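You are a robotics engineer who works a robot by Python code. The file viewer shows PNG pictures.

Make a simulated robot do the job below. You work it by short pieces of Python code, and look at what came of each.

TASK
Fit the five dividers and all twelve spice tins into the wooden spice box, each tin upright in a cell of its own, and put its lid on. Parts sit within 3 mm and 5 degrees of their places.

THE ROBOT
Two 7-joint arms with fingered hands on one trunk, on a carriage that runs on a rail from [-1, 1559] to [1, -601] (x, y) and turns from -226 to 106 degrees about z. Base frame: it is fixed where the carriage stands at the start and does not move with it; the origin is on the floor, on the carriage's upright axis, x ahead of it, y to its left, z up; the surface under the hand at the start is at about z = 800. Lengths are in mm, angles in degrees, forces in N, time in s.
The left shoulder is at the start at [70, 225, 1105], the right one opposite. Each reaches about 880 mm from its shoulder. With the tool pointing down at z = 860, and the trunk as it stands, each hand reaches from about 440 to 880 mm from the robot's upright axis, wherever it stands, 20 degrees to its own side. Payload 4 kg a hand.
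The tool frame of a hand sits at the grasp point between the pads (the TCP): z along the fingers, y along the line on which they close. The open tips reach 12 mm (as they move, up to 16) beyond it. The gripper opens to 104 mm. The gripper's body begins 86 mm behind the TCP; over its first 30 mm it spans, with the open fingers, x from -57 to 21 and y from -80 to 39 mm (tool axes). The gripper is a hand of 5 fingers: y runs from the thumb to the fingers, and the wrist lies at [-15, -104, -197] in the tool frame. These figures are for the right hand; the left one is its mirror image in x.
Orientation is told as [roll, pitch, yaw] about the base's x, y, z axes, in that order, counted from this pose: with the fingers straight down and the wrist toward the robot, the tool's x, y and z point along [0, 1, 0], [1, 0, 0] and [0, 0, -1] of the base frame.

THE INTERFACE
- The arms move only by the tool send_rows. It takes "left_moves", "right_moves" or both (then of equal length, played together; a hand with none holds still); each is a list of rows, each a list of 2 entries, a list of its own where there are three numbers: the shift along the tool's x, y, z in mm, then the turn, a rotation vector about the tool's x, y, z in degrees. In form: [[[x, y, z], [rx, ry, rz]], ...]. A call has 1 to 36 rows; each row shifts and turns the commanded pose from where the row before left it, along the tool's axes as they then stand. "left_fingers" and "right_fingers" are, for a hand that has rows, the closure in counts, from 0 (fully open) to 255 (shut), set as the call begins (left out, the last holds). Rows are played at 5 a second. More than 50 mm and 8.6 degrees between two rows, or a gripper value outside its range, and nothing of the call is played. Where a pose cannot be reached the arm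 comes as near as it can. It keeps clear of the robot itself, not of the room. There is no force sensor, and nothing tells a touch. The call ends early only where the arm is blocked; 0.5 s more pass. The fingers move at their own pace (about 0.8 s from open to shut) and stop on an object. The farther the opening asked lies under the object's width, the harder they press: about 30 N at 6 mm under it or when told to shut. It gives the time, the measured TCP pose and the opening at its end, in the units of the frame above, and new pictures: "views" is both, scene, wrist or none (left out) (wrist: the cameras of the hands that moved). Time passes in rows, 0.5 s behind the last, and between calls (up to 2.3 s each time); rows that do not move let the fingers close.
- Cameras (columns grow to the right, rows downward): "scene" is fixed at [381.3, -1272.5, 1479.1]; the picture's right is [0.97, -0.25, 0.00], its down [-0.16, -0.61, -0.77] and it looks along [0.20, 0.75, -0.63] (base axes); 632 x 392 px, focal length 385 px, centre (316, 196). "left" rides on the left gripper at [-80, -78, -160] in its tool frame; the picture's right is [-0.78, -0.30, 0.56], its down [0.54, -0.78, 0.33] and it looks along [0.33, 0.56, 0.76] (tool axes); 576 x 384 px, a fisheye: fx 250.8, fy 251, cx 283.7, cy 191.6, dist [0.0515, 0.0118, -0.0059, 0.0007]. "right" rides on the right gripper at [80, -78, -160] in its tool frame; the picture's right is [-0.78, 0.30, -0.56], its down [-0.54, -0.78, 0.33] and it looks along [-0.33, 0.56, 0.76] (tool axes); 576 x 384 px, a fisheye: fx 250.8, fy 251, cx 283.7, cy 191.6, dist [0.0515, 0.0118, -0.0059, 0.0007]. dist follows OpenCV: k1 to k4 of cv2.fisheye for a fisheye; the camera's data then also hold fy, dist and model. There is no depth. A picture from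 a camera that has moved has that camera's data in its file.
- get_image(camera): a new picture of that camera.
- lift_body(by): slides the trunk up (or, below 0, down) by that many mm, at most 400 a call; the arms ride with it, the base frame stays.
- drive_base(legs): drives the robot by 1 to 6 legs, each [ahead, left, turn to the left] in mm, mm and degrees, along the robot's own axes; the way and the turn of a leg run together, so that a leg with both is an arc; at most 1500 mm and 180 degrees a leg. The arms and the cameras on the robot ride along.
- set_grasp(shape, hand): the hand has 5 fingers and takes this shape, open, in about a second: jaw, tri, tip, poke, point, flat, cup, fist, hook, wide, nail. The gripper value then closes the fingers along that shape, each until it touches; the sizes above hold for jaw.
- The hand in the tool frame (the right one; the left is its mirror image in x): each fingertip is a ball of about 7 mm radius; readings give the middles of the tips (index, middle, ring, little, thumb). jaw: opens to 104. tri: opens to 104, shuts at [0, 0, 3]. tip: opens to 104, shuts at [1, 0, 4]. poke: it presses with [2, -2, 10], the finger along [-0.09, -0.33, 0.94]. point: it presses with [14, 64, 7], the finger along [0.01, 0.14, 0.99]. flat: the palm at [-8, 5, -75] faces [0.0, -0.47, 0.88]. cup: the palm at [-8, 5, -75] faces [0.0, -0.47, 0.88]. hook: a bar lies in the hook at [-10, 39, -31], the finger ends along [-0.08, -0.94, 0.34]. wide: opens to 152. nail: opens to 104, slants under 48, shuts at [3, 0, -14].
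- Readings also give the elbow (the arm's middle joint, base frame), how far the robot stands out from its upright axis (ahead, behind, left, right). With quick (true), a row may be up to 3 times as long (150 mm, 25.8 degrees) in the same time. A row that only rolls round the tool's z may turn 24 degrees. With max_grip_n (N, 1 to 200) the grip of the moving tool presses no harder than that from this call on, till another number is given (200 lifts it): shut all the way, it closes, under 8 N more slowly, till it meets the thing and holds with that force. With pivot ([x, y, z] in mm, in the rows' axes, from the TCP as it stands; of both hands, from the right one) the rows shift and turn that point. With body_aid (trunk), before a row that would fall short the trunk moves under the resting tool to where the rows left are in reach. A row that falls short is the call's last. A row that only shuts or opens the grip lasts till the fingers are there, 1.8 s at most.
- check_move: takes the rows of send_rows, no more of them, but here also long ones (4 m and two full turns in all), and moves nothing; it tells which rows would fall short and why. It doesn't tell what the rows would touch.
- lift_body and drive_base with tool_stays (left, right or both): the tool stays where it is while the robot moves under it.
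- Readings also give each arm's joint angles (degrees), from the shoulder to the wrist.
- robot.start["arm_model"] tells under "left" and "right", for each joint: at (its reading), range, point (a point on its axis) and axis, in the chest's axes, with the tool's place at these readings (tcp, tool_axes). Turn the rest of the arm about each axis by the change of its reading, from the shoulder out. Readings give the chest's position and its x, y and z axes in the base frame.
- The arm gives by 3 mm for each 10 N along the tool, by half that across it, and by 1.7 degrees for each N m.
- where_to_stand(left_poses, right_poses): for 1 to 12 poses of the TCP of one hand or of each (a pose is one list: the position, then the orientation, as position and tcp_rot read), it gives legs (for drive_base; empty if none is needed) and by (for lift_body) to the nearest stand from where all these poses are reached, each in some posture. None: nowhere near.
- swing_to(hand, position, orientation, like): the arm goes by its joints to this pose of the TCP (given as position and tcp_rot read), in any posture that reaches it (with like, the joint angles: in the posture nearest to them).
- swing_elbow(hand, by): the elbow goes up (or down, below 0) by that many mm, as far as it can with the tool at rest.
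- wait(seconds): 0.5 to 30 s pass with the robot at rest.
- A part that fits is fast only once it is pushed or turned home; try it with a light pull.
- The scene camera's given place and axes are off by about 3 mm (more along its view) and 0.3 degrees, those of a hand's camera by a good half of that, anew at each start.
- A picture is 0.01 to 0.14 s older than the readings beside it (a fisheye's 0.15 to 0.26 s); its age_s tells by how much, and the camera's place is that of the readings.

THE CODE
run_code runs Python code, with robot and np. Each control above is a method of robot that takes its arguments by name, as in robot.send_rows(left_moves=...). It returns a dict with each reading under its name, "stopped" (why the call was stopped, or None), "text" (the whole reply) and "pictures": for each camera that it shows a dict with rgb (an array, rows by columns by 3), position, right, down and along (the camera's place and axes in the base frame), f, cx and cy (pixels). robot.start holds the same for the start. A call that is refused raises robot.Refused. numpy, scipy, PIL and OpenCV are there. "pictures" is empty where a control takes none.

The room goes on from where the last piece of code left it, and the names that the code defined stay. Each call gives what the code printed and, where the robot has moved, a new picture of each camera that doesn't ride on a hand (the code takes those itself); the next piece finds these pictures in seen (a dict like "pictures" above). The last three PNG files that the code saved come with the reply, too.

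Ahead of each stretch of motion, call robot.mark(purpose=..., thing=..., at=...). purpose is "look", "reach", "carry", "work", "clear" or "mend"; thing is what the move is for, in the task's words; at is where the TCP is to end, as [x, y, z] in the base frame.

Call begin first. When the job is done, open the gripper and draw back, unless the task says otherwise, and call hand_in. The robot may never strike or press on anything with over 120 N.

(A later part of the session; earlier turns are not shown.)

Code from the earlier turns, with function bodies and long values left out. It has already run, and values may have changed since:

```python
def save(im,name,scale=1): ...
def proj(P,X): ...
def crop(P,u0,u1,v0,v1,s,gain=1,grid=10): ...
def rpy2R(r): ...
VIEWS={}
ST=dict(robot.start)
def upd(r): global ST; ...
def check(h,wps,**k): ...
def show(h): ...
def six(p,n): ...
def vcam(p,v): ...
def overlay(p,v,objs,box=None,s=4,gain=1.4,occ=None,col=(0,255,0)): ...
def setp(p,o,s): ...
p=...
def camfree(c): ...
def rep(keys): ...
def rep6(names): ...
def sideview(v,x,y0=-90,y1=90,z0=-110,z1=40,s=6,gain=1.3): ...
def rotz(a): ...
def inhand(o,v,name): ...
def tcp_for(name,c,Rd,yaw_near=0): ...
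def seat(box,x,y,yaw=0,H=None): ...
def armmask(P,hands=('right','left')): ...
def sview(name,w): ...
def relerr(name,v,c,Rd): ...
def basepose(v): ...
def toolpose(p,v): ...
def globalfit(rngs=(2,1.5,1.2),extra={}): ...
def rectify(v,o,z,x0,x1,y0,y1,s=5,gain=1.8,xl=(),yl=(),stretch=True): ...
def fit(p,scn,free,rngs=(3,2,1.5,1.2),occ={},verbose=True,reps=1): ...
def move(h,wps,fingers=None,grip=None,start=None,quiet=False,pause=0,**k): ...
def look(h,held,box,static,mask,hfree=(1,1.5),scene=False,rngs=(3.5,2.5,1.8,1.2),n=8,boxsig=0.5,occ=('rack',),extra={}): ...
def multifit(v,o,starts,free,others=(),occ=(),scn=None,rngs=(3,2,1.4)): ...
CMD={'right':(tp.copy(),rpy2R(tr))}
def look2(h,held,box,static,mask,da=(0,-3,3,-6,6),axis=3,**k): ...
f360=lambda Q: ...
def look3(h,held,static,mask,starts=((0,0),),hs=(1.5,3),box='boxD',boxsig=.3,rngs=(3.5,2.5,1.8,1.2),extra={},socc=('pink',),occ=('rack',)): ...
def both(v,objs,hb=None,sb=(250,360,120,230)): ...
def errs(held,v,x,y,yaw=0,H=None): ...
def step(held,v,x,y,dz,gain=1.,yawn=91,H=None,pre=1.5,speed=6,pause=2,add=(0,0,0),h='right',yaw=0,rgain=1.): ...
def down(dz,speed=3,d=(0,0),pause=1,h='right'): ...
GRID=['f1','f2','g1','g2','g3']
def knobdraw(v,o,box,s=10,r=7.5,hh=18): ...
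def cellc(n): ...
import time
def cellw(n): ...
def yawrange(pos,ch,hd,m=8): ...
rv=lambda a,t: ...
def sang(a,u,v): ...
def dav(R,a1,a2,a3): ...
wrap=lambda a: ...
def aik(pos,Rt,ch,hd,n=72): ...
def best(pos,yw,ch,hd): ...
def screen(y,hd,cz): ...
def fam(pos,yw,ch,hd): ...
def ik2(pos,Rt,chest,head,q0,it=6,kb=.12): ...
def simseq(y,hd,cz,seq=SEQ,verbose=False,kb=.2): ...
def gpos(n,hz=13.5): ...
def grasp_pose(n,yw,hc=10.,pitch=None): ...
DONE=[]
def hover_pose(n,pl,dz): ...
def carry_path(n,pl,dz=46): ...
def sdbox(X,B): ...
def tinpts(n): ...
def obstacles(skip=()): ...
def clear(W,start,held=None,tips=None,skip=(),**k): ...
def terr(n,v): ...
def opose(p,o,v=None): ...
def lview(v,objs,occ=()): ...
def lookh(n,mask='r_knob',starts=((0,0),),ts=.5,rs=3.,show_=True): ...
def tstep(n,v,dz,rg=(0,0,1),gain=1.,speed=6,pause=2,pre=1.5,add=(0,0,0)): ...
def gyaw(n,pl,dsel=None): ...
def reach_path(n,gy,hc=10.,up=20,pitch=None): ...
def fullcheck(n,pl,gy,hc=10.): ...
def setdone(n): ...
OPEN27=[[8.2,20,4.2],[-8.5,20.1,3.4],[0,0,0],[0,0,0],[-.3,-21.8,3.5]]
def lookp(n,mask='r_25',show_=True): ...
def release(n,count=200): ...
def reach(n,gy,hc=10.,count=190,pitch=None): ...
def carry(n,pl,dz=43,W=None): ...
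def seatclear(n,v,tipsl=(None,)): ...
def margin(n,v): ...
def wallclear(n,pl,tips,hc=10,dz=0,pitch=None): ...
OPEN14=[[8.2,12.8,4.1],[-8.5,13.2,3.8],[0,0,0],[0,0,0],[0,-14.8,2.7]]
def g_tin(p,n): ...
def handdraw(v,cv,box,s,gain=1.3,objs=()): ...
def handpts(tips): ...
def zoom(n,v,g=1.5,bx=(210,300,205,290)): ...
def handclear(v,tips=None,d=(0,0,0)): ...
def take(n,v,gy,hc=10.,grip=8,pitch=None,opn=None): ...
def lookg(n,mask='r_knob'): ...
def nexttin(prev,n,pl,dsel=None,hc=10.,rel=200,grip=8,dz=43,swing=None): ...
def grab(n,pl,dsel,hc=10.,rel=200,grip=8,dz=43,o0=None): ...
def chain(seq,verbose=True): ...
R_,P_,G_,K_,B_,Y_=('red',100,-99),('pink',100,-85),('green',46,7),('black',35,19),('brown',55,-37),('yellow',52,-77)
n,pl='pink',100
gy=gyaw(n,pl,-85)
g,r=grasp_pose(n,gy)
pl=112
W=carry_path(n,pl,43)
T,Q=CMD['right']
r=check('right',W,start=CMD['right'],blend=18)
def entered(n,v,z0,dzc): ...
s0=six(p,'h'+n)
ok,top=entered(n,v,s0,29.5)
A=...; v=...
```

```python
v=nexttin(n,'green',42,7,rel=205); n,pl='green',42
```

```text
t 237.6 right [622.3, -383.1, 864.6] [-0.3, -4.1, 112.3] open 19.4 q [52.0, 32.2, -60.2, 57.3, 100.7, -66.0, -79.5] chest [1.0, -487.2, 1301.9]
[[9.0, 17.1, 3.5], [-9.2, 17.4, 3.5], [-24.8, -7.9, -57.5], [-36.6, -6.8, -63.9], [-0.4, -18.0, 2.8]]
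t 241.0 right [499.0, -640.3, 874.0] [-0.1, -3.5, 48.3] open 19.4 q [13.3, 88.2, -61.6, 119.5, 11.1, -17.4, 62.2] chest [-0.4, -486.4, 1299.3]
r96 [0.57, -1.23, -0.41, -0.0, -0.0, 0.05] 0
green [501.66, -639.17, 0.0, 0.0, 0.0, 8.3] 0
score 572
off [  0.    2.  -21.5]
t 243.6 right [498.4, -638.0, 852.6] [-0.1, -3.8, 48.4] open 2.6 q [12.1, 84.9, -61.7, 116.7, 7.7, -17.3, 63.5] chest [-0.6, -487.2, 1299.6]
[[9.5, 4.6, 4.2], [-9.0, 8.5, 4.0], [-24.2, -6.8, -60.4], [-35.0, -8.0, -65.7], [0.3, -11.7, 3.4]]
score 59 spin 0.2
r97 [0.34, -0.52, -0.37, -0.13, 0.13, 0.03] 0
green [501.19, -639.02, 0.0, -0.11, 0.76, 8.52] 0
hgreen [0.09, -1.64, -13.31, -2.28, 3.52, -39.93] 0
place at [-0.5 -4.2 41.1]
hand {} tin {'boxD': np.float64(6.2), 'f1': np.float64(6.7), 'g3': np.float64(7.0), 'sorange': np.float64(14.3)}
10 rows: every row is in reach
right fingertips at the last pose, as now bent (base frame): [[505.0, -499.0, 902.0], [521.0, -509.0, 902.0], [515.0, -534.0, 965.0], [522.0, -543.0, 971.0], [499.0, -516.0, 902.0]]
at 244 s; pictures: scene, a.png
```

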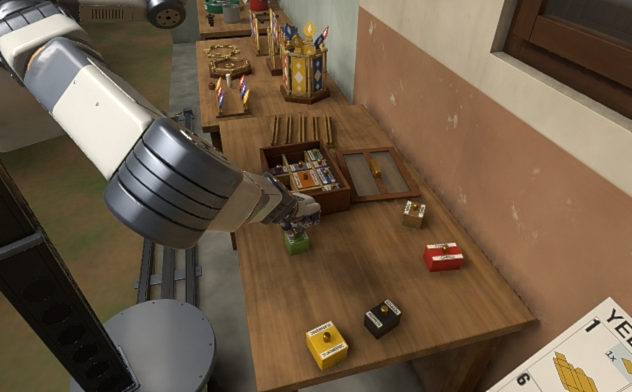

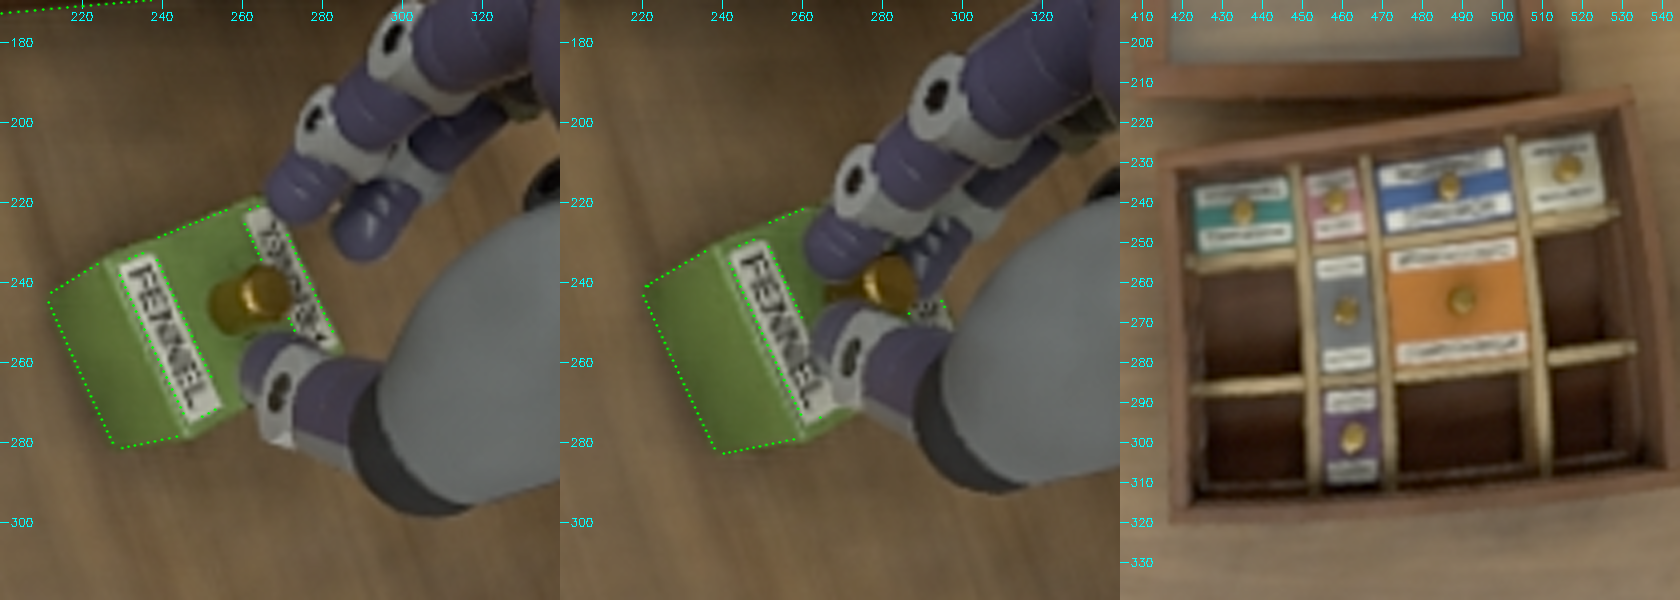

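```python
pl=41; tp,tr=hover_pose(n,pl,43); T,Q=CMD['right']; r0=f360(Q); u=(tp-T)[:2]/np.linalg.norm((tp-T)[:2])
W=[(T+[0,0,45],r0,25),(np.r_[T[:2]+u*25,950],r0+(tr-r0)*.15),(np.r_[tp[:2]-u*2,952],tr,30),(tp+[0,0,22],tr,18),(tp,tr,12)]
clear(W,CMD['right'],n,blend=18); r=check('right',W,start=CMD['right'],blend=18)
if 'every row' in r['text']: v=carry(n,pl,W=W); margin(n,v)
```

```text
hand {} tin {'boxD': np.float64(7.4), 'f1': np.float64(6.7), 'g3': np.float64(7.0), 'sorange': np.float64(14.3)}
12 rows: every row is in reach
right fingertips at the last pose, as now bent (base frame): [[505.0, -498.0, 901.0], [521.0, -509.0, 902.0], [516.0, -534.0, 965.0], [522.0, -543.0, 971.0], [499.0, -516.0, 901.0]]
t 246.5 right [507.7, -510.0, 905.5] [-0.5, -4.0, 41.5] open 1.6 q [23.3, 66.8, -56.5, 124.8, 21.2, -50.1, 53.7] chest [-1.1, -486.7, 1299.2]
[[8.5, 2.8, 3.6], [-8.6, 8.7, 5.5], [-24.5, -3.6, -65.3], [-36.5, -6.2, -71.2], [0.3, -10.6, 3.7]]
box score 819 held score 38 [42, 12, 16] hgreen [0.14, -1.53, -13.46, 1.93, 3.89, -43.7] 0
r98 [0.98, 0.78, -1.2, -0.01, 0.11, 0.02] 0
l98 [2.43, -0.26, -1.19, 0.04, 0.22, 0.04] 0
boxD [564.63, -418.49, 0.0, 0.0, 0.0, 1.21] 0
ERR top [0.38, 0.89, 40.94] bottom [0.03, 3.86, 41.06] rot [4.36, 0.77, -3.29] play [1.9, 1.9]
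margin [ 0.8 -3.2]
at 247 s; pictures: scene, a.png
```

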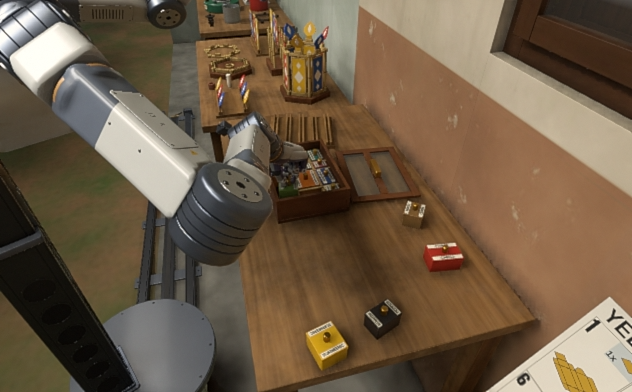

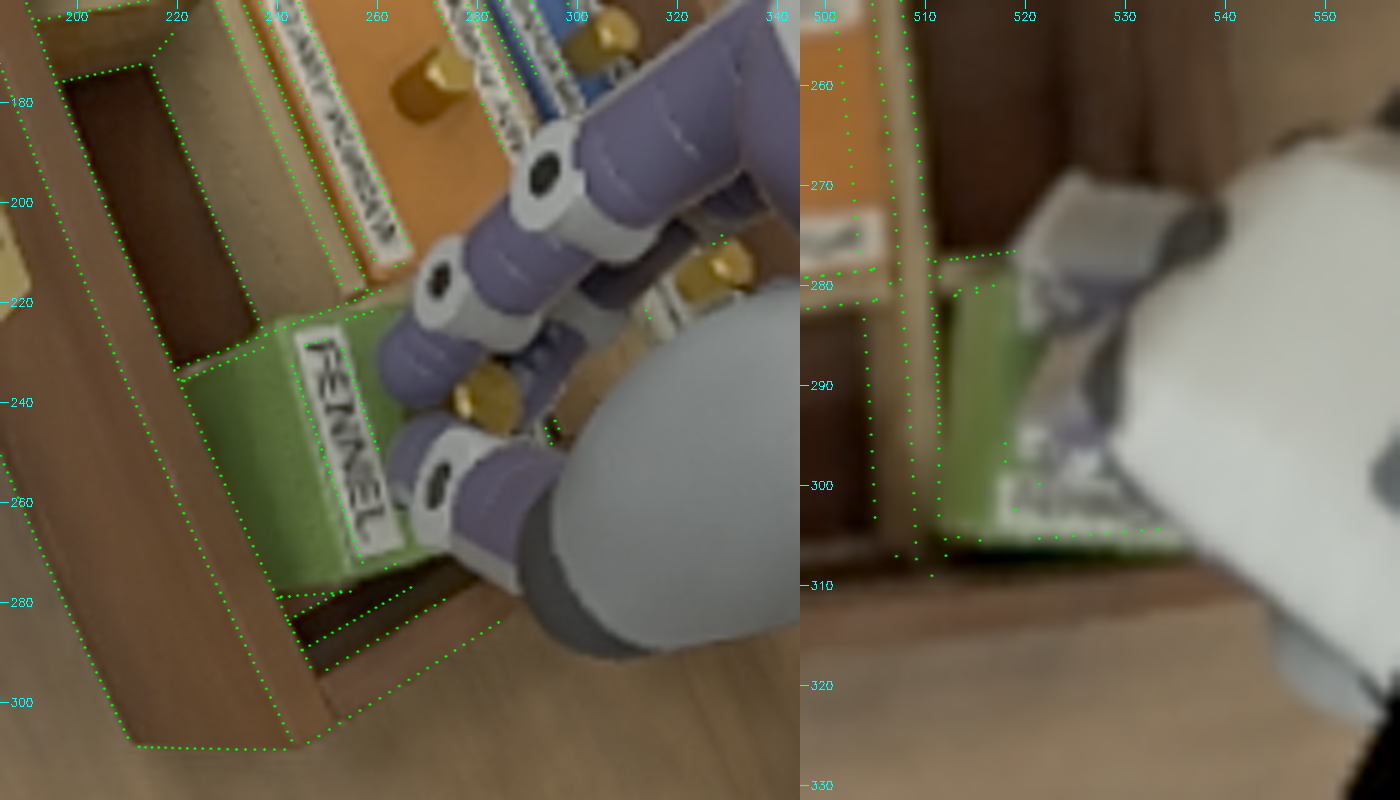

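```python
def refit(n,v,s0,dc=(-12,-8,-4,0,4),da=(-5,0,5),ts=(1,1,.6),rs=8,views=None):
    hn='h'+n; s='s'+v[1:]; l='l'+v[1:]; st=GRID+['s'+o for o in DONE]; out=[]; vs=views or (v,s,l)
    free={**{hn+'.'+kk:(s0[i],ts[i]) for i,kk in enumerate('xyz')},**{hn+'.'+kk:(s0[3+i],rs) for i,kk in enumerate('abc')}}
    for c in dc:
        for a in da:
            for b in da:
                setp(p,hn,s0+np.array([0,0,0,a,b,c])); fit(p,{k:[hn] for k in vs},free,rngs=(2.5,1.8,1.2),occ={k:['boxD']+st for k in vs},verbose=False,reps=2); out.append((fit.score,six(p,hn)))
    out.sort(key=lambda r:-r[0])
    for o in out[:5]: print(round(o[0]),o[1].round(1))
    setp(p,hn,out[0][1]); terr(n,v)
t0=time.time(); refit(n,v,np.array([.1,-1.6,-13.3,0,3.5,-42.])); print(time.time()-t0); zoom(n,v)
```

```text
52 [ -0.1  -1.2 -13.8  -4.2   8.  -52.2]
52 [ -0.1  -1.2 -13.8  -4.2   8.  -52.2]
50 [ -0.1  -1.2 -13.8  -4.8   8.1 -52.3]
48 [  0.2  -1.1 -13.6   0.9   7.5 -48.3]
48 [  0.1  -1.1 -13.7   0.3   7.7 -48.9]
ERR top [0.01, 1.03, 40.58] bottom [-3.67, 0.87, 40.75] rot [-1.32, 5.3, -11.52] play [1.9, 1.9]
4.921576976776123
at 247 s; pictures: a.png
```

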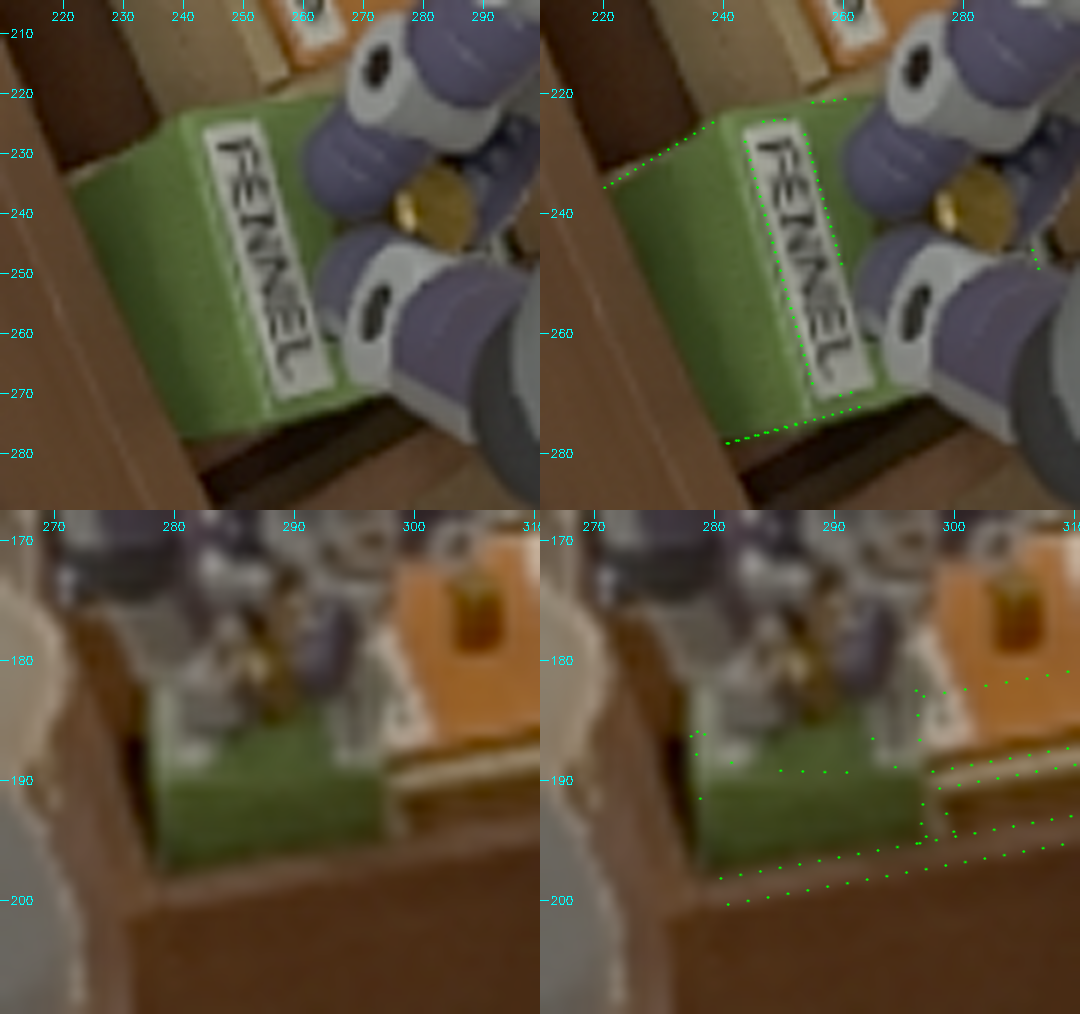

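```python
l='l'+v[1:]; u=proj(vcam(p,l),opose(p,'h'+n,v)[0]).round().astype(int); bx=(u[0]-30,u[0]+25,u[1]-25,u[1]+25)
B0=overlay(p,l,['h'+n],bx,10,1.4)
tstep(n,v,41.5,rg=(.8,.8,1),pre=None,speed=4); print(ST['right_fingertips'])
s0=six(p,'h'+n); v=lookh(n,show_=False); refit(n,v,s0,dc=(-4,0,4),da=(-3,0,3),rs=4); margin(n,v); zoom(n,v)
l='l'+v[1:]; save(np.concatenate([B0,overlay(p,l,['h'+n],bx,10,1.4)],1),'b.png')
```

```text
t 250.4 right [507.3, -508.6, 905.7] [-3.1, -7.6, 53.0] open 1.3 q [23.5, 70.3, -58.4, 124.2, 21.9, -39.1, 44.4] chest [-0.9, -486.5, 1299.2]
[[8.5, 2.8, 3.6], [-7.9, 8.9, 4.8], [-24.5, -3.6, -65.3], [-36.5, -6.2, -71.2], [-1.2, -11.3, 2.5]]
box score 652 held score 50 [48, 16, 12] hgreen [-0.29, -1.75, -13.87, -3.83, 7.81, -47.75] 0
r99 [0.19, -1.09, 0.82, -0.07, 0.15, 0.0] 0
l99 [2.02, -0.49, -1.05, 0.03, 0.2, 0.03] 0
boxD [564.64, -418.48, 0.0, 0.0, 0.0, 1.21] 0
ERR top [0.06, -0.2, 43.13] bottom [-0.3, -0.53, 43.13] rot [-0.44, 0.57, 4.05] play [1.9, 1.9]
52 [ -0.3  -1.8 -13.9  -3.5   7.8 -47.6]
51 [ -0.3  -1.7 -13.9  -3.6   7.7 -47.6]
50 [ -0.3  -1.7 -13.9  -3.7   7.9 -47.6]
50 [ -0.3  -1.8 -13.9  -3.7   7.8 -47.6]
50 [ -0.3  -1.8 -13.9  -3.7   7.8 -47.6]
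ERR top [0.08, -0.23, 43.11] bottom [-0.26, -0.35, 43.11] rot [-0.15, 0.52, 4.24] play [1.9, 1.9]
margin [ 0.2 -0.1]
at 250 s; pictures: scene, a.png, b.png
```

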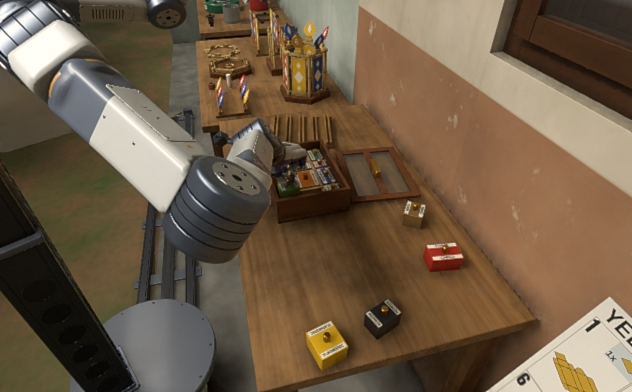

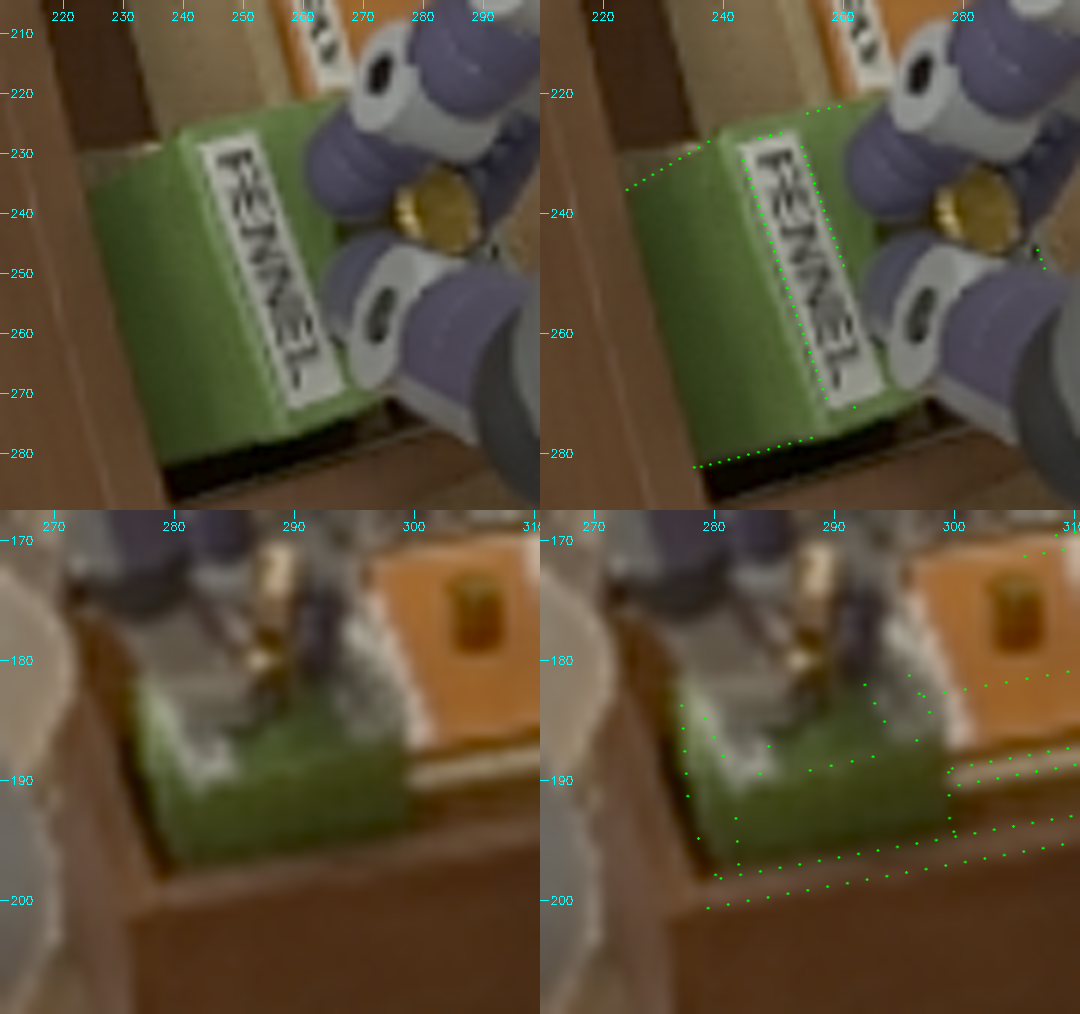

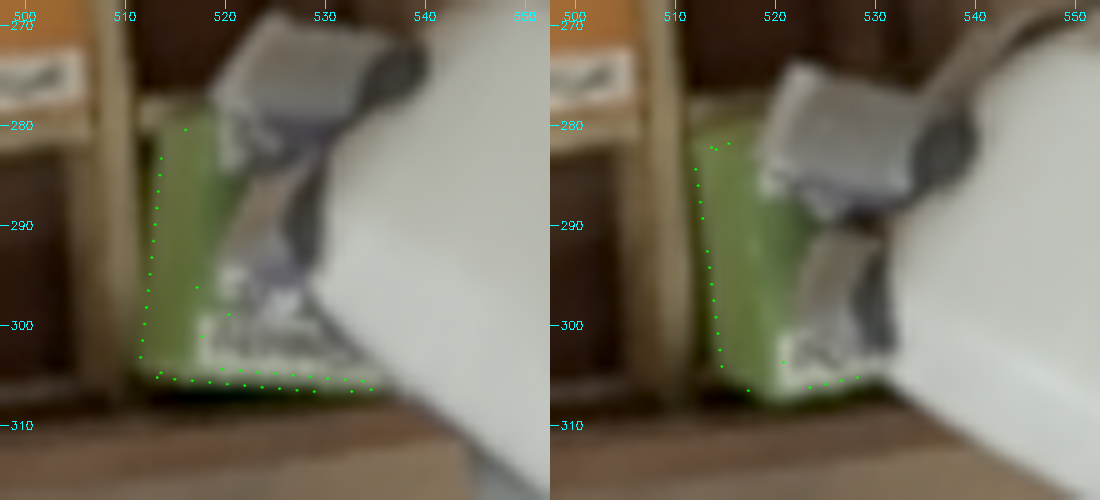

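```python
tstep(n,v,38.8,rg=(0,0,1),pre=None,speed=4); print(ST['right_fingertips'])
s0=six(p,'h'+n); v=lookh(n,show_=False); refit(n,v,s0,dc=(-3,0,3),da=(0,),rs=3); A=overlay(p,v,['h'+n]+GRID,(200,340,170,320),4,1.5,occ=['boxD']+['s'+o for o in DONE])
if margin(n,v).min()>0.2:
    s0=six(p,'h'+n); tstep(n,v,29.5,rg=(0,0,0),gain=.8,pre=1); v=lookh(n,rs=1.5,show_=False); ok,top=entered(n,v,s0,29.5); print(ST['right_fingertips'])
    A=np.concatenate([A,overlay(p,v,['h'+n]+GRID,(200,340,170,320),4,1.5,occ=['boxD']+['s'+o for o in DONE])],1)
    for dz in(0,2,4,6): print(dz,[handclear(v,t,(d,d,dz-top[2])) for t in(None,OPEN14) for d in(0,.7)])
save(A,'a.png')
```

```text
t 252.1 right [506.3, -509.8, 903.2] [-3.1, -7.4, 48.8] open 1.3 q [21.3, 68.6, -56.9, 124.7, 17.5, -43.0, 49.7] chest [-1.0, -486.6, 1299.2]
[[8.5, 2.8, 3.6], [-7.9, 8.9, 4.8], [-24.5, -3.6, -65.3], [-36.5, -6.2, -71.2], [-1.2, -11.3, 2.5]]
box score 728 held score 49 [45, 16, 16] hgreen [-0.25, -1.94, -13.99, -3.61, 7.39, -47.37] 0
r100 [0.62, 0.02, 0.02, 0.05, 0.07, -0.02] 0
l100 [2.29, -0.36, -1.16, 0.03, 0.21, 0.02] 0
boxD [564.65, -418.49, 0.0, 0.0, 0.0, 1.19] 0
ERR top [0.09, -0.21, 38.93] bottom [-0.04, -0.34, 38.93] rot [-0.19, 0.19, 0.18] play [1.9, 1.9]
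49 [ -0.3  -1.9 -14.   -3.5   7.4 -47.4]
49 [ -0.3  -1.9 -14.   -3.5   7.4 -47.4]
49 [ -0.3  -1.9 -14.   -3.5   7.4 -47.4]
ERR top [0.08, -0.23, 38.92] bottom [-0.07, -0.31, 38.92] rot [-0.12, 0.22, 0.2] play [1.9, 1.9]
margin [1.8 1.5]
t 253.1 right [503.7, -507.2, 894.8] [-3.0, -7.5, 48.7] open 2.9 q [20.5, 67.9, -57.1, 123.8, 16.2, -42.2, 50.1] chest [-0.7, -486.6, 1300.5]
box score 719 held score 40 [38, 12, 14] hgreen [-0.42, -2.22, -14.2, -2.12, 6.42, -47.55] 0
r101 [0.79, -1.37, 0.52, -0.04, 0.03, 0.04] 0
l101 [2.16, -0.24, -0.36, -0.05, 0.21, 0.03] 0
boxD [564.66, -418.48, 0.0, 0.0, 0.0, 1.18] 0
ERR top [-2.26, 0.62, 31.55] bottom [-1.67, 1.53, 31.56] rot [1.35, -0.88, 0.03] play [1.9, 1.9]
ERR top [-2.26, 0.62, 31.55] bottom [-1.67, 1.53, 31.56] rot [1.35, -0.88, 0.03] play [1.9, 1.9]
entered True
[[8.3, 2.0, 3.3], [-8.9, 8.0, 3.3], [-24.5, -3.6, -65.3], [-36.5, -6.2, -71.2], [0.9, -12.1, 2.8]]
0 [-0.6, -0.0, -1.6, -1.0]
2 [0.2, 0.9, -0.9, -0.2]
4 [0.3, 1.0, -0.9, -0.2]
6 [0.7, 1.4, -0.4, 0.3]
at 253 s; pictures: scene, a.png
```

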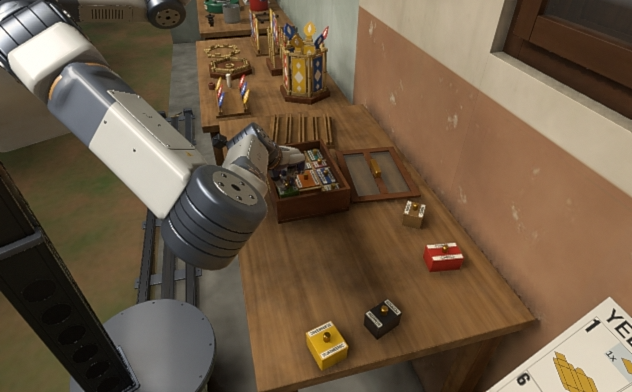

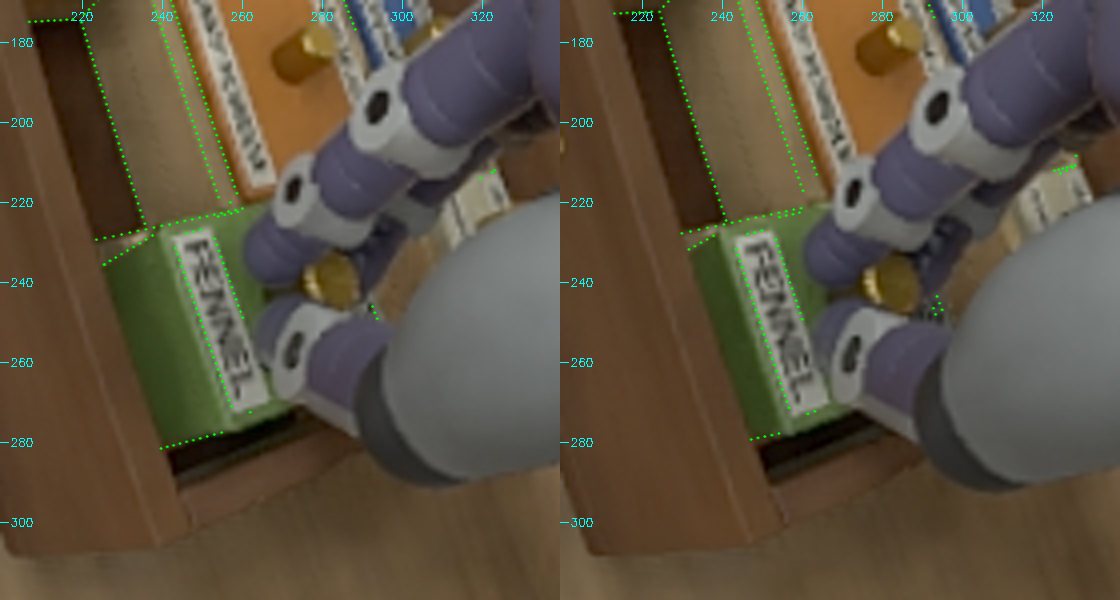

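```python
s0=six(p,'h'+n); T,Q=CMD['right']; r0=f360(Q); g1=T+[1.9,-.5,-1.5]; g2=T+[2.1,-.5,-(top[2]-20)]
move('right',[(g1,r0,2.5),(g2,r0,7)],start=(T,Q),blend=0,pause=2); CMD['right']=(g2,Q)
v=lookh(n,rs=1.5,show_=False); ok,top=entered(n,v,s0,20); print(ST['right_fingertips']); zoom(n,v)
for dz in(0,2,4,6): print(dz,[handclear(v,t,(d,d,dz-top[2])) for t in(None,OPEN14) for d in(0,.7)])
```

```text
t 254.3 right [508.7, -508.2, 881.6] [-2.9, -7.4, 48.7] open 3.0 q [19.7, 66.7, -57.4, 121.5, 15.2, -40.9, 49.9] chest [-0.4, -487.4, 1299.8]
box score 712 held score 31 [34, 8, 6] hgreen [-0.09, -1.42, -14.27, -1.98, 6.94, -47.71] 0
r102 [-0.12, -0.73, -0.39, -0.09, 0.1, 0.03] 0
l102 [2.14, -0.28, -1.29, 0.03, 0.21, 0.06] 0
boxD [564.69, -418.48, 0.0, 0.0, 0.0, 1.17] 0
ERR top [1.1, 0.23, 16.76] bottom [1.13, 1.17, 16.77] rot [1.4, -0.04, -0.15] play [1.9, 1.9]
ERR top [1.1, 0.23, 16.76] bottom [1.13, 1.17, 16.77] rot [1.4, -0.04, -0.15] play [1.9, 1.9]
entered True
[[7.7, 2.6, 3.9], [-9.1, 8.3, 3.9], [-24.5, -3.6, -65.3], [-36.5, -6.2, -71.2], [0.3, -11.5, 2.7]]
0 [3.3, 3.9, 1.1, 1.7]
2 [4.1, 4.7, 1.5, 2.2]
4 [4.2, 4.9, 1.6, 2.3]
6 [4.6, 5.3, 2.0, 2.6]
at 254 s; pictures: scene, a.png
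```

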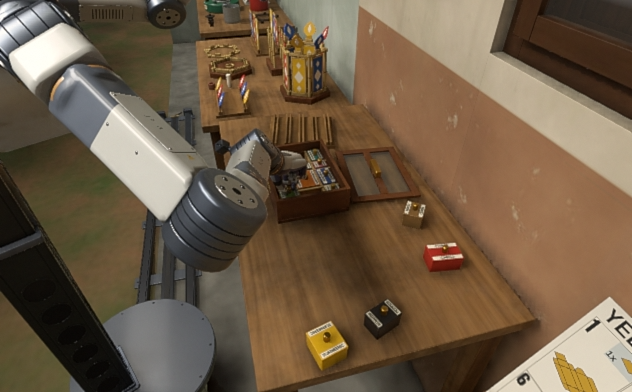

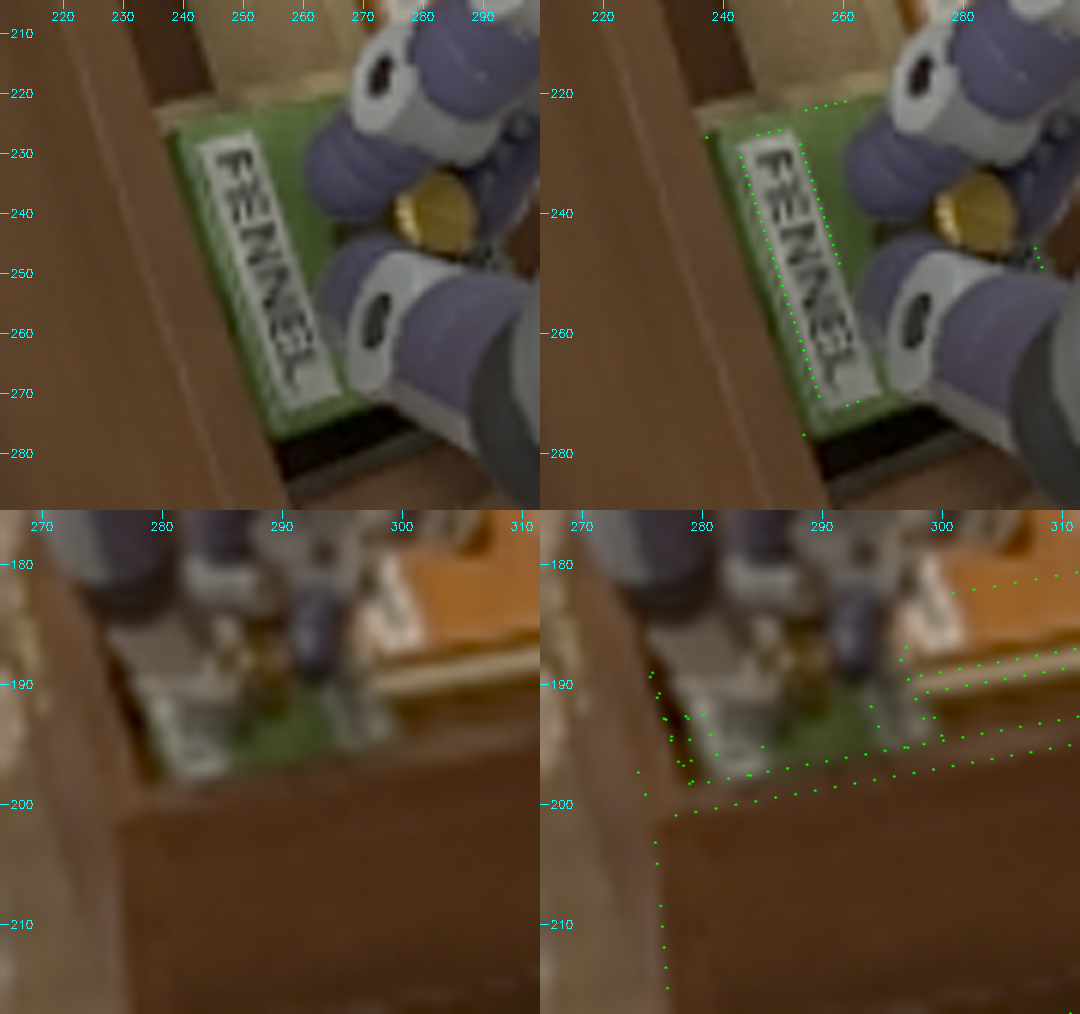

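```python
down(top[2]-.9,8,d=(-.4,-.1),pause=2); v=lookh(n,rs=1.,show_=False); print(handclear(v),handclear(v,OPEN14))
save(overlay(p,v,['h'+n]+GRID,(200,340,170,320),4,1.5,occ=['boxD']+['s'+o for o in DONE]),'a.png')
CMD['right']=toolpose(p,v)
for s_ in(R_,('black',25,19),('black',10,19),B_,Y_): chain([s_])
```

```text
t 255.4 right [508.0, -509.4, 866.7] [-3.0, -7.4, 48.8] open 2.0 q [18.3, 65.3, -57.5, 119.5, 13.0, -39.6, 50.4] chest [-0.2, -487.2, 1299.8]
box score 695 held score 12 [15, 1, 3] hgreen [-0.09, -1.03, -14.26, -2.2, 6.53, -47.4] 0
r103 [0.83, -0.25, -0.52, 0.02, 0.07, -0.01] 0
l103 [2.29, -0.36, -1.42, 0.02, 0.22, 0.02] 0
boxD [564.7, -418.48, 0.0, 0.0, 0.0, 1.16] 0
ERR top [1.13, 0.29, 1.87] bottom [1.58, 1.14, 1.88] rot [1.25, -0.66, 0.12] play [1.9, 1.9]
3.4 1.3
[('red', 100)] 10 every row is in reach
[('black', 25)] 7 every row is in reach
[('black', 10)] 7 every row is in reach
[('brown', 55)] 8 every row is in reach
[('yellow', 52)] 11 every row is in reach
at 255 s; pictures: scene, a.png
```

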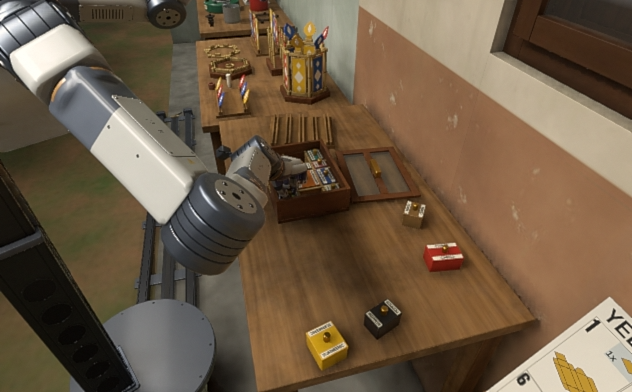

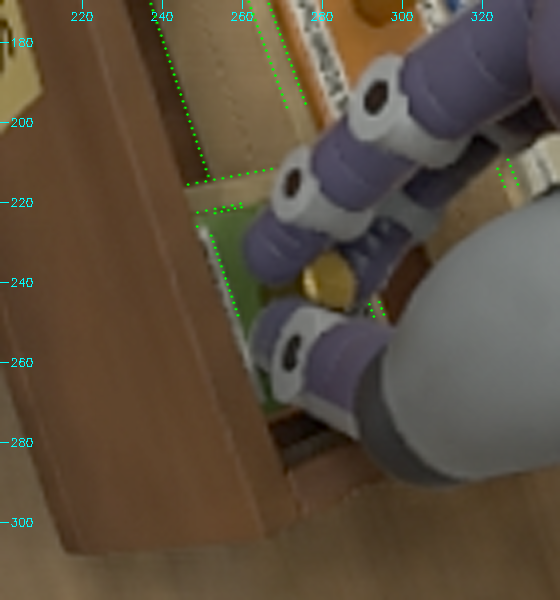

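```python
KN=np.array([-.2,1.3,3.3])
v=nexttin(n,'black',22,19,rel=223); n,pl='black',22
```

```text
t 256.6 right [508.1, -509.5, 866.7] [-3.1, -7.5, 48.6] open 14.1 q [18.3, 65.4, -57.4, 119.5, 12.9, -39.6, 50.4] chest [-0.0, -487.2, 1299.8]
[[9.1, 9.7, 3.8], [-8.5, 13.9, 3.8], [-25.1, -4.1, -65.1], [-37.1, -5.7, -69.5], [-1.3, -17.3, 1.7]]
t 260.0 right [615.5, -883.8, 872.4] [-0.2, -3.9, 41.7] open 12.9 q [-37.6, 98.0, -23.3, 76.5, 26.5, 27.8, 59.8] chest [0.6, -485.9, 1298.2]
r104 [0.22, -1.09, -1.14, 0.2, 0.03, 0.01] 0
black [615.72, -883.99, 0.0, 0.0, 0.0, 20.05] 0
score 360
off [ -1.3  -0.2 -19.1]
t 263.0 right [614.0, -884.9, 854.7] [-0.3, -3.9, 41.7] open 2.5 q [-47.8, 92.5, -8.2, 74.2, 14.2, 26.5, 66.8] chest [0.4, -486.0, 1298.2]
[[9.0, 9.3, 4.1], [-9.5, 9.0, 4.9], [-24.5, -7.0, -59.2], [-36.0, -7.9, -65.2], [1.8, -10.1, 2.5]]
score 77 spin -2.4
r105 [-0.19, -0.96, -1.13, 0.03, 0.02, -0.19] 0
black [615.5, -883.51, 0.0, -0.03, 0.63, 17.63] 0
hblack [1.46, 0.37, -14.57, -1.36, 4.32, -23.91] 0
place at [-0.5 -4.5 25. ]
hand {} tin {'scream': np.float64(10.7), 'sgreen': np.float64(10.6), 'g3': np.float64(6.9), 'sorange': np.float64(10.4), 'sblue': np.float64(14.3), 'boxD': np.float64(6.1), 'f2': np.float64(7.2), 'f1': np.float64(6.7)}
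16 rows: every row is in reach
right fingertips at the last pose, as now bent (base frame): [[575.0, -497.0, 903.0], [582.0, -513.0, 902.0], [570.0, -536.0, 965.0], [573.0, -546.0, 971.0], [561.0, -512.0, 903.0]]
at 263 s; pictures: scene, a.png
```

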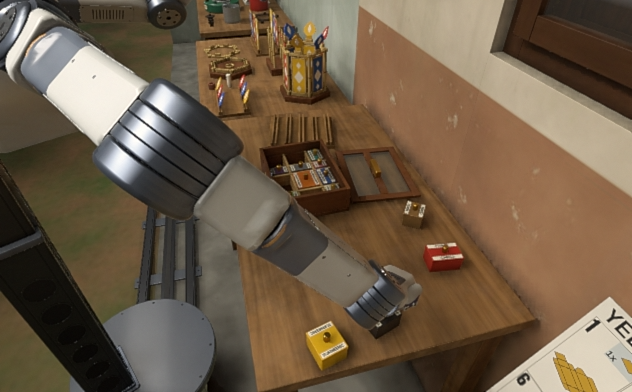

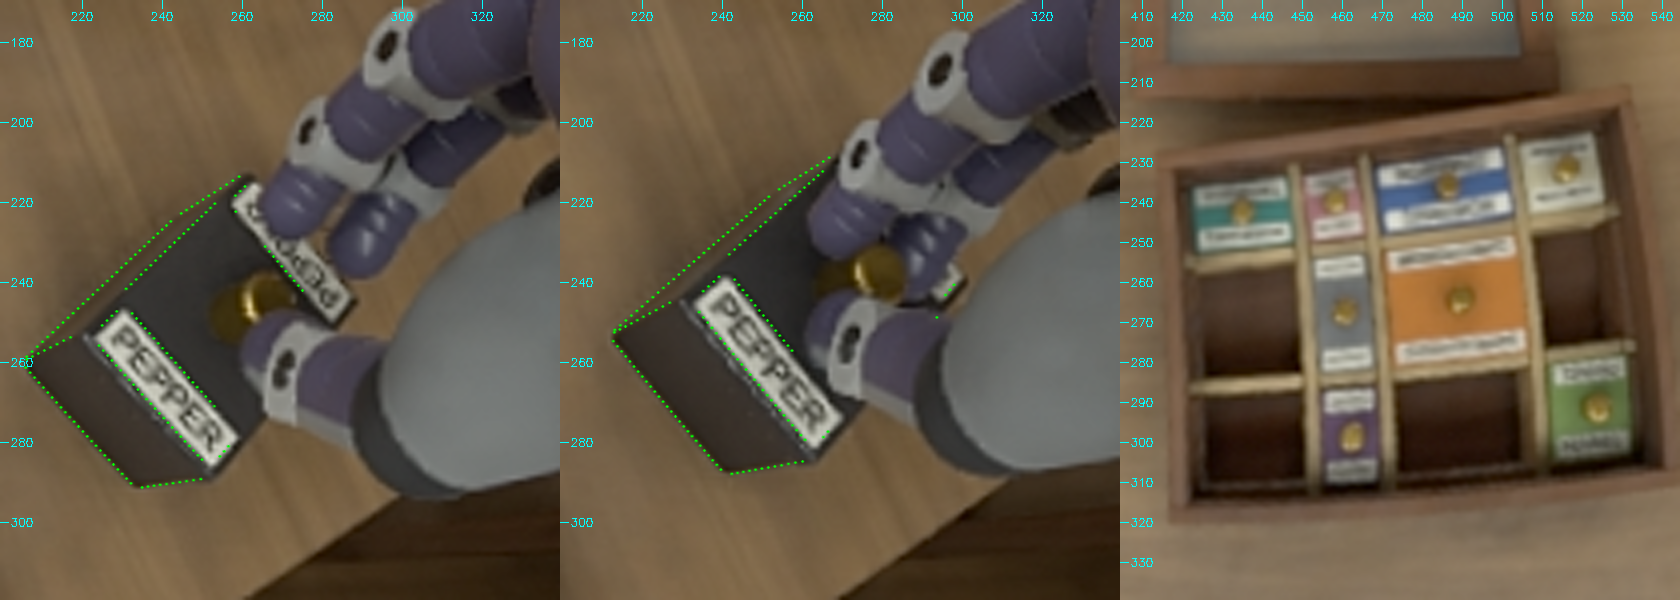

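```python
def carry_path(n,pl,dz=43):
    tp,tr=hover_pose(n,pl,dz); T,Q=CMD['right']; r0=f360(Q); d=tp[:2]-T[:2]; u=d/np.linalg.norm(d)
    return [(T+[0,0,25],r0,20),(np.r_[T[:2]+u*40,948],r0+(tr-r0)*.1),(np.r_[tp[:2]-u*4,951],tr),(tp+[0,0,22],tr,20),(tp,tr,12)]
pl=25; W=carry_path(n,pl); clear(W,CMD['right'],n,blend=18); r=check('right',W+[(W[-1][0]-[0,0,45],W[-1][1],12)],start=CMD['right'],blend=18)
if 'every row' in r['text']:
    s0=six(p,'h'+n); v=carry(n,pl,W=W); refit(n,v,s0,dc=(-8,-4,0,4),da=(-3,0,3),rs=5); margin(n,v); zoom(n,v,2.)
```

```text
hand {} tin {'scream': np.float64(10.7), 'sgreen': np.float64(10.6), 'g3': np.float64(6.9), 'sorange': np.float64(10.4), 'sblue': np.float64(14.3), 'boxD': np.float64(7.4), 'f2': np.float64(7.2), 'f1': np.float64(6.7)}
20 rows: every row is in reach
right fingertips at the last pose, as now bent (base frame): [[575.0, -497.0, 858.0], [582.0, -514.0, 857.0], [570.0, -536.0, 920.0], [573.0, -547.0, 926.0], [561.0, -513.0, 858.0]]
t 266.7 right [570.8, -510.1, 904.9] [-0.7, -4.3, 25.0] open 3.2 q [17.5, 55.5, -41.0, 117.4, 19.3, -63.0, 54.4] chest [1.0, -485.5, 1300.0]
[[9.3, 7.8, 3.3], [-9.1, 7.9, 4.7], [-25.5, -5.0, -64.8], [-37.0, -5.1, -70.8], [0.2, -10.3, 3.2]]
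box score 1315 held score 94 [103, 20, 32] hblack [1.75, 0.78, -14.48, -0.82, 6.21, -20.53] 0
r106 [0.22, 0.51, -0.29, 0.17, 0.05, -0.01] 0
l106 [2.38, -0.22, -1.05, 0.01, 0.27, 0.03] 0
boxD [564.71, -418.55, 0.0, 0.0, 0.0, 1.12] 0
ERR top [1.16, 1.01, 40.43] bottom [-0.2, 1.02, 40.46] rot [0.14, 2.0, 3.38] play [1.6, 1.9]
94 [  1.7   0.8 -14.4  -0.8   6.2 -20.5]
94 [  1.7   0.8 -14.4  -0.8   6.2 -20.5]
94 [  1.7   0.8 -14.4  -0.8   6.2 -20.5]
94 [  1.7   0.8 -14.5  -0.8   6.2 -20.5]
94 [  1.7   0.8 -14.4  -0.8   6.2 -20.5]
ERR top [1.14, 1.02, 40.47] bottom [-0.21, 1.02, 40.49] rot [0.13, 1.99, 3.41] play [1.6, 1.9]
margin [ 0.3 -0.9]
at 267 s; pictures: scene, a.png
```

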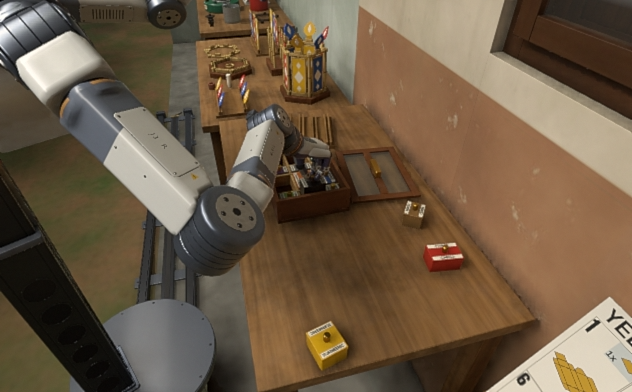

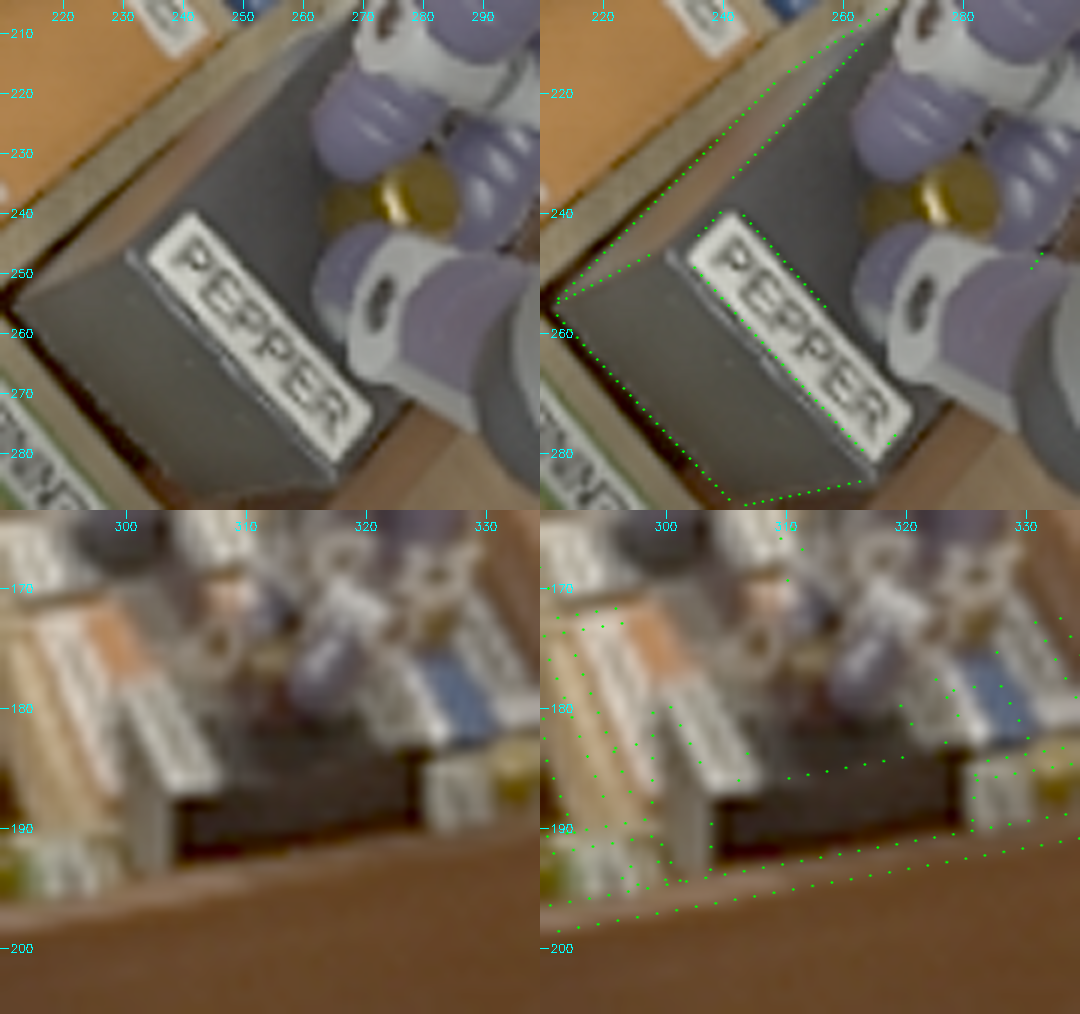

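```python
def ov(n,v): return overlay(p,v,['h'+n]+GRID,(200,340,170,320),3.6,1.6,occ=['boxD']+['s'+o for o in DONE])
def insert(n,v,rg=(.8,.8,1),first=True,seatz=.5,thr=.3):
    ims=[]
    if first:
        tstep(n,v,38.8,rg=rg,pre=None,speed=3); v=lookh(n,show_=False); ims.append(ov(n,v))
        top,bot,rr=terr(n,v)
        if margin(n,v).min()<thr and (np.abs(rr).max()>1.3 or np.abs(bot[:2]).max()>1.6): save(np.concatenate(ims,1),'a.png'); print('HOLD'); return v,False
    s0=six(p,'h'+n); tstep(n,v,29.5,rg=(0,0,0),gain=.85,pre=.6 if first else 3,speed=5); v=lookh(n,rs=1.,show_=False); ims.append(ov(n,v)); ok,top=entered(n,v,s0,29.5)
    ok=ok and top[2]<31 and handclear(v,None,(0,0,seatz-top[2]))>.5; print('hand at seat',[handclear(v,t,(0,0,seatz-top[2])) for t in(None,OPEN14,OPEN27)])
    if ok:
        down(top[2]-seatz,10,d=-.5*top[:2],pause=2); v=lookh(n,rs=1.,show_=False); ims.append(ov(n,v)); CMD['right']=toolpose(p,v)
    save(np.concatenate(ims,1),'a.png'); return v,ok
v,ok=insert(n,v); print(ok)
if ok:
    for s_ in(R_,B_,Y_): chain([s_])
```

```text
t 268.6 right [569.1, -509.9, 904.2] [-1.7, -5.6, 21.6] open 2.9 q [16.3, 53.9, -40.8, 118.4, 14.4, -66.4, 58.1] chest [1.0, -485.5, 1300.0]
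box score 1379 held score 98 [102, 19, 30] hblack [0.96, 1.02, -14.75, -0.0, 9.77, -19.66] 0
r107 [0.33, -0.4, -0.38, 0.2, 0.12, -0.06] 0
l107 [2.62, -0.29, -1.06, 0.01, 0.29, 0.03] 0
boxD [564.74, -418.57, 0.0, 0.0, 0.0, 1.11] 0
ERR top [-0.71, -0.17, 39.05] bottom [-3.47, 0.13, 39.15] rot [0.49, 4.08, 0.7] play [1.6, 1.9]
ERR top [-0.71, -0.17, 39.05] bottom [-3.47, 0.13, 39.15] rot [0.49, 4.08, 0.7] play [1.6, 1.9]
margin [-2.   1.4]
HOLD
False
at 269 s; pictures: scene, a.png
```

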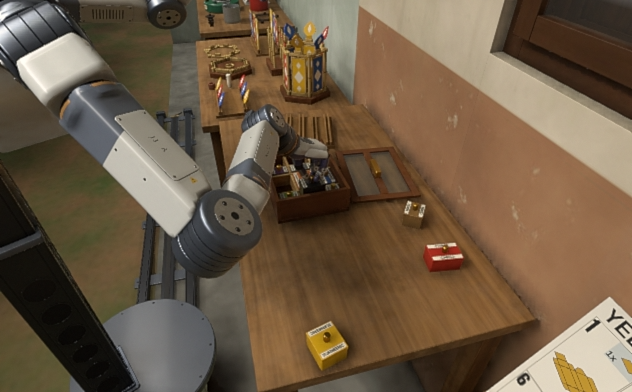

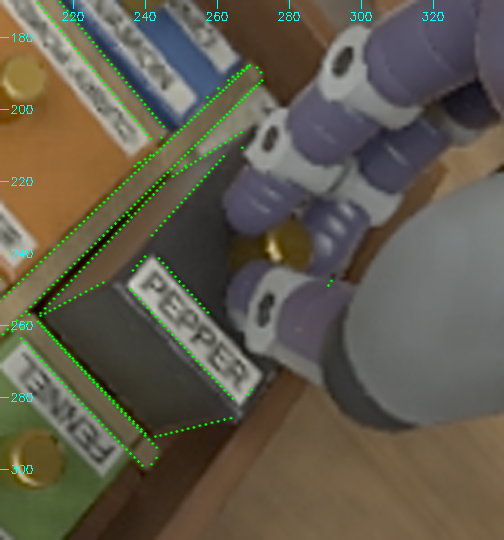

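```python
print(ST['right_fingertips'])
bx=(205,305,200,295)
A=np.concatenate([crop(VIEWS['r105'],*bx,5,2),crop(VIEWS['r106'],*bx,5,2),crop(VIEWS[v],*bx,5,2)],1)
bx2=(255,305,215,265)
B=np.concatenate([crop(VIEWS[k],*bx2,10,1.6) for k in('r105','r106',v)],1)
save(np.concatenate([A,B],0),'a.png')
```

```text
[[9.3, 7.8, 3.3], [-8.5, 8.7, 4.9], [-25.5, -5.0, -64.8], [-37.0, -5.1, -70.8], [0.2, -10.3, 3.2]]
at 269 s; pictures: a.png
```

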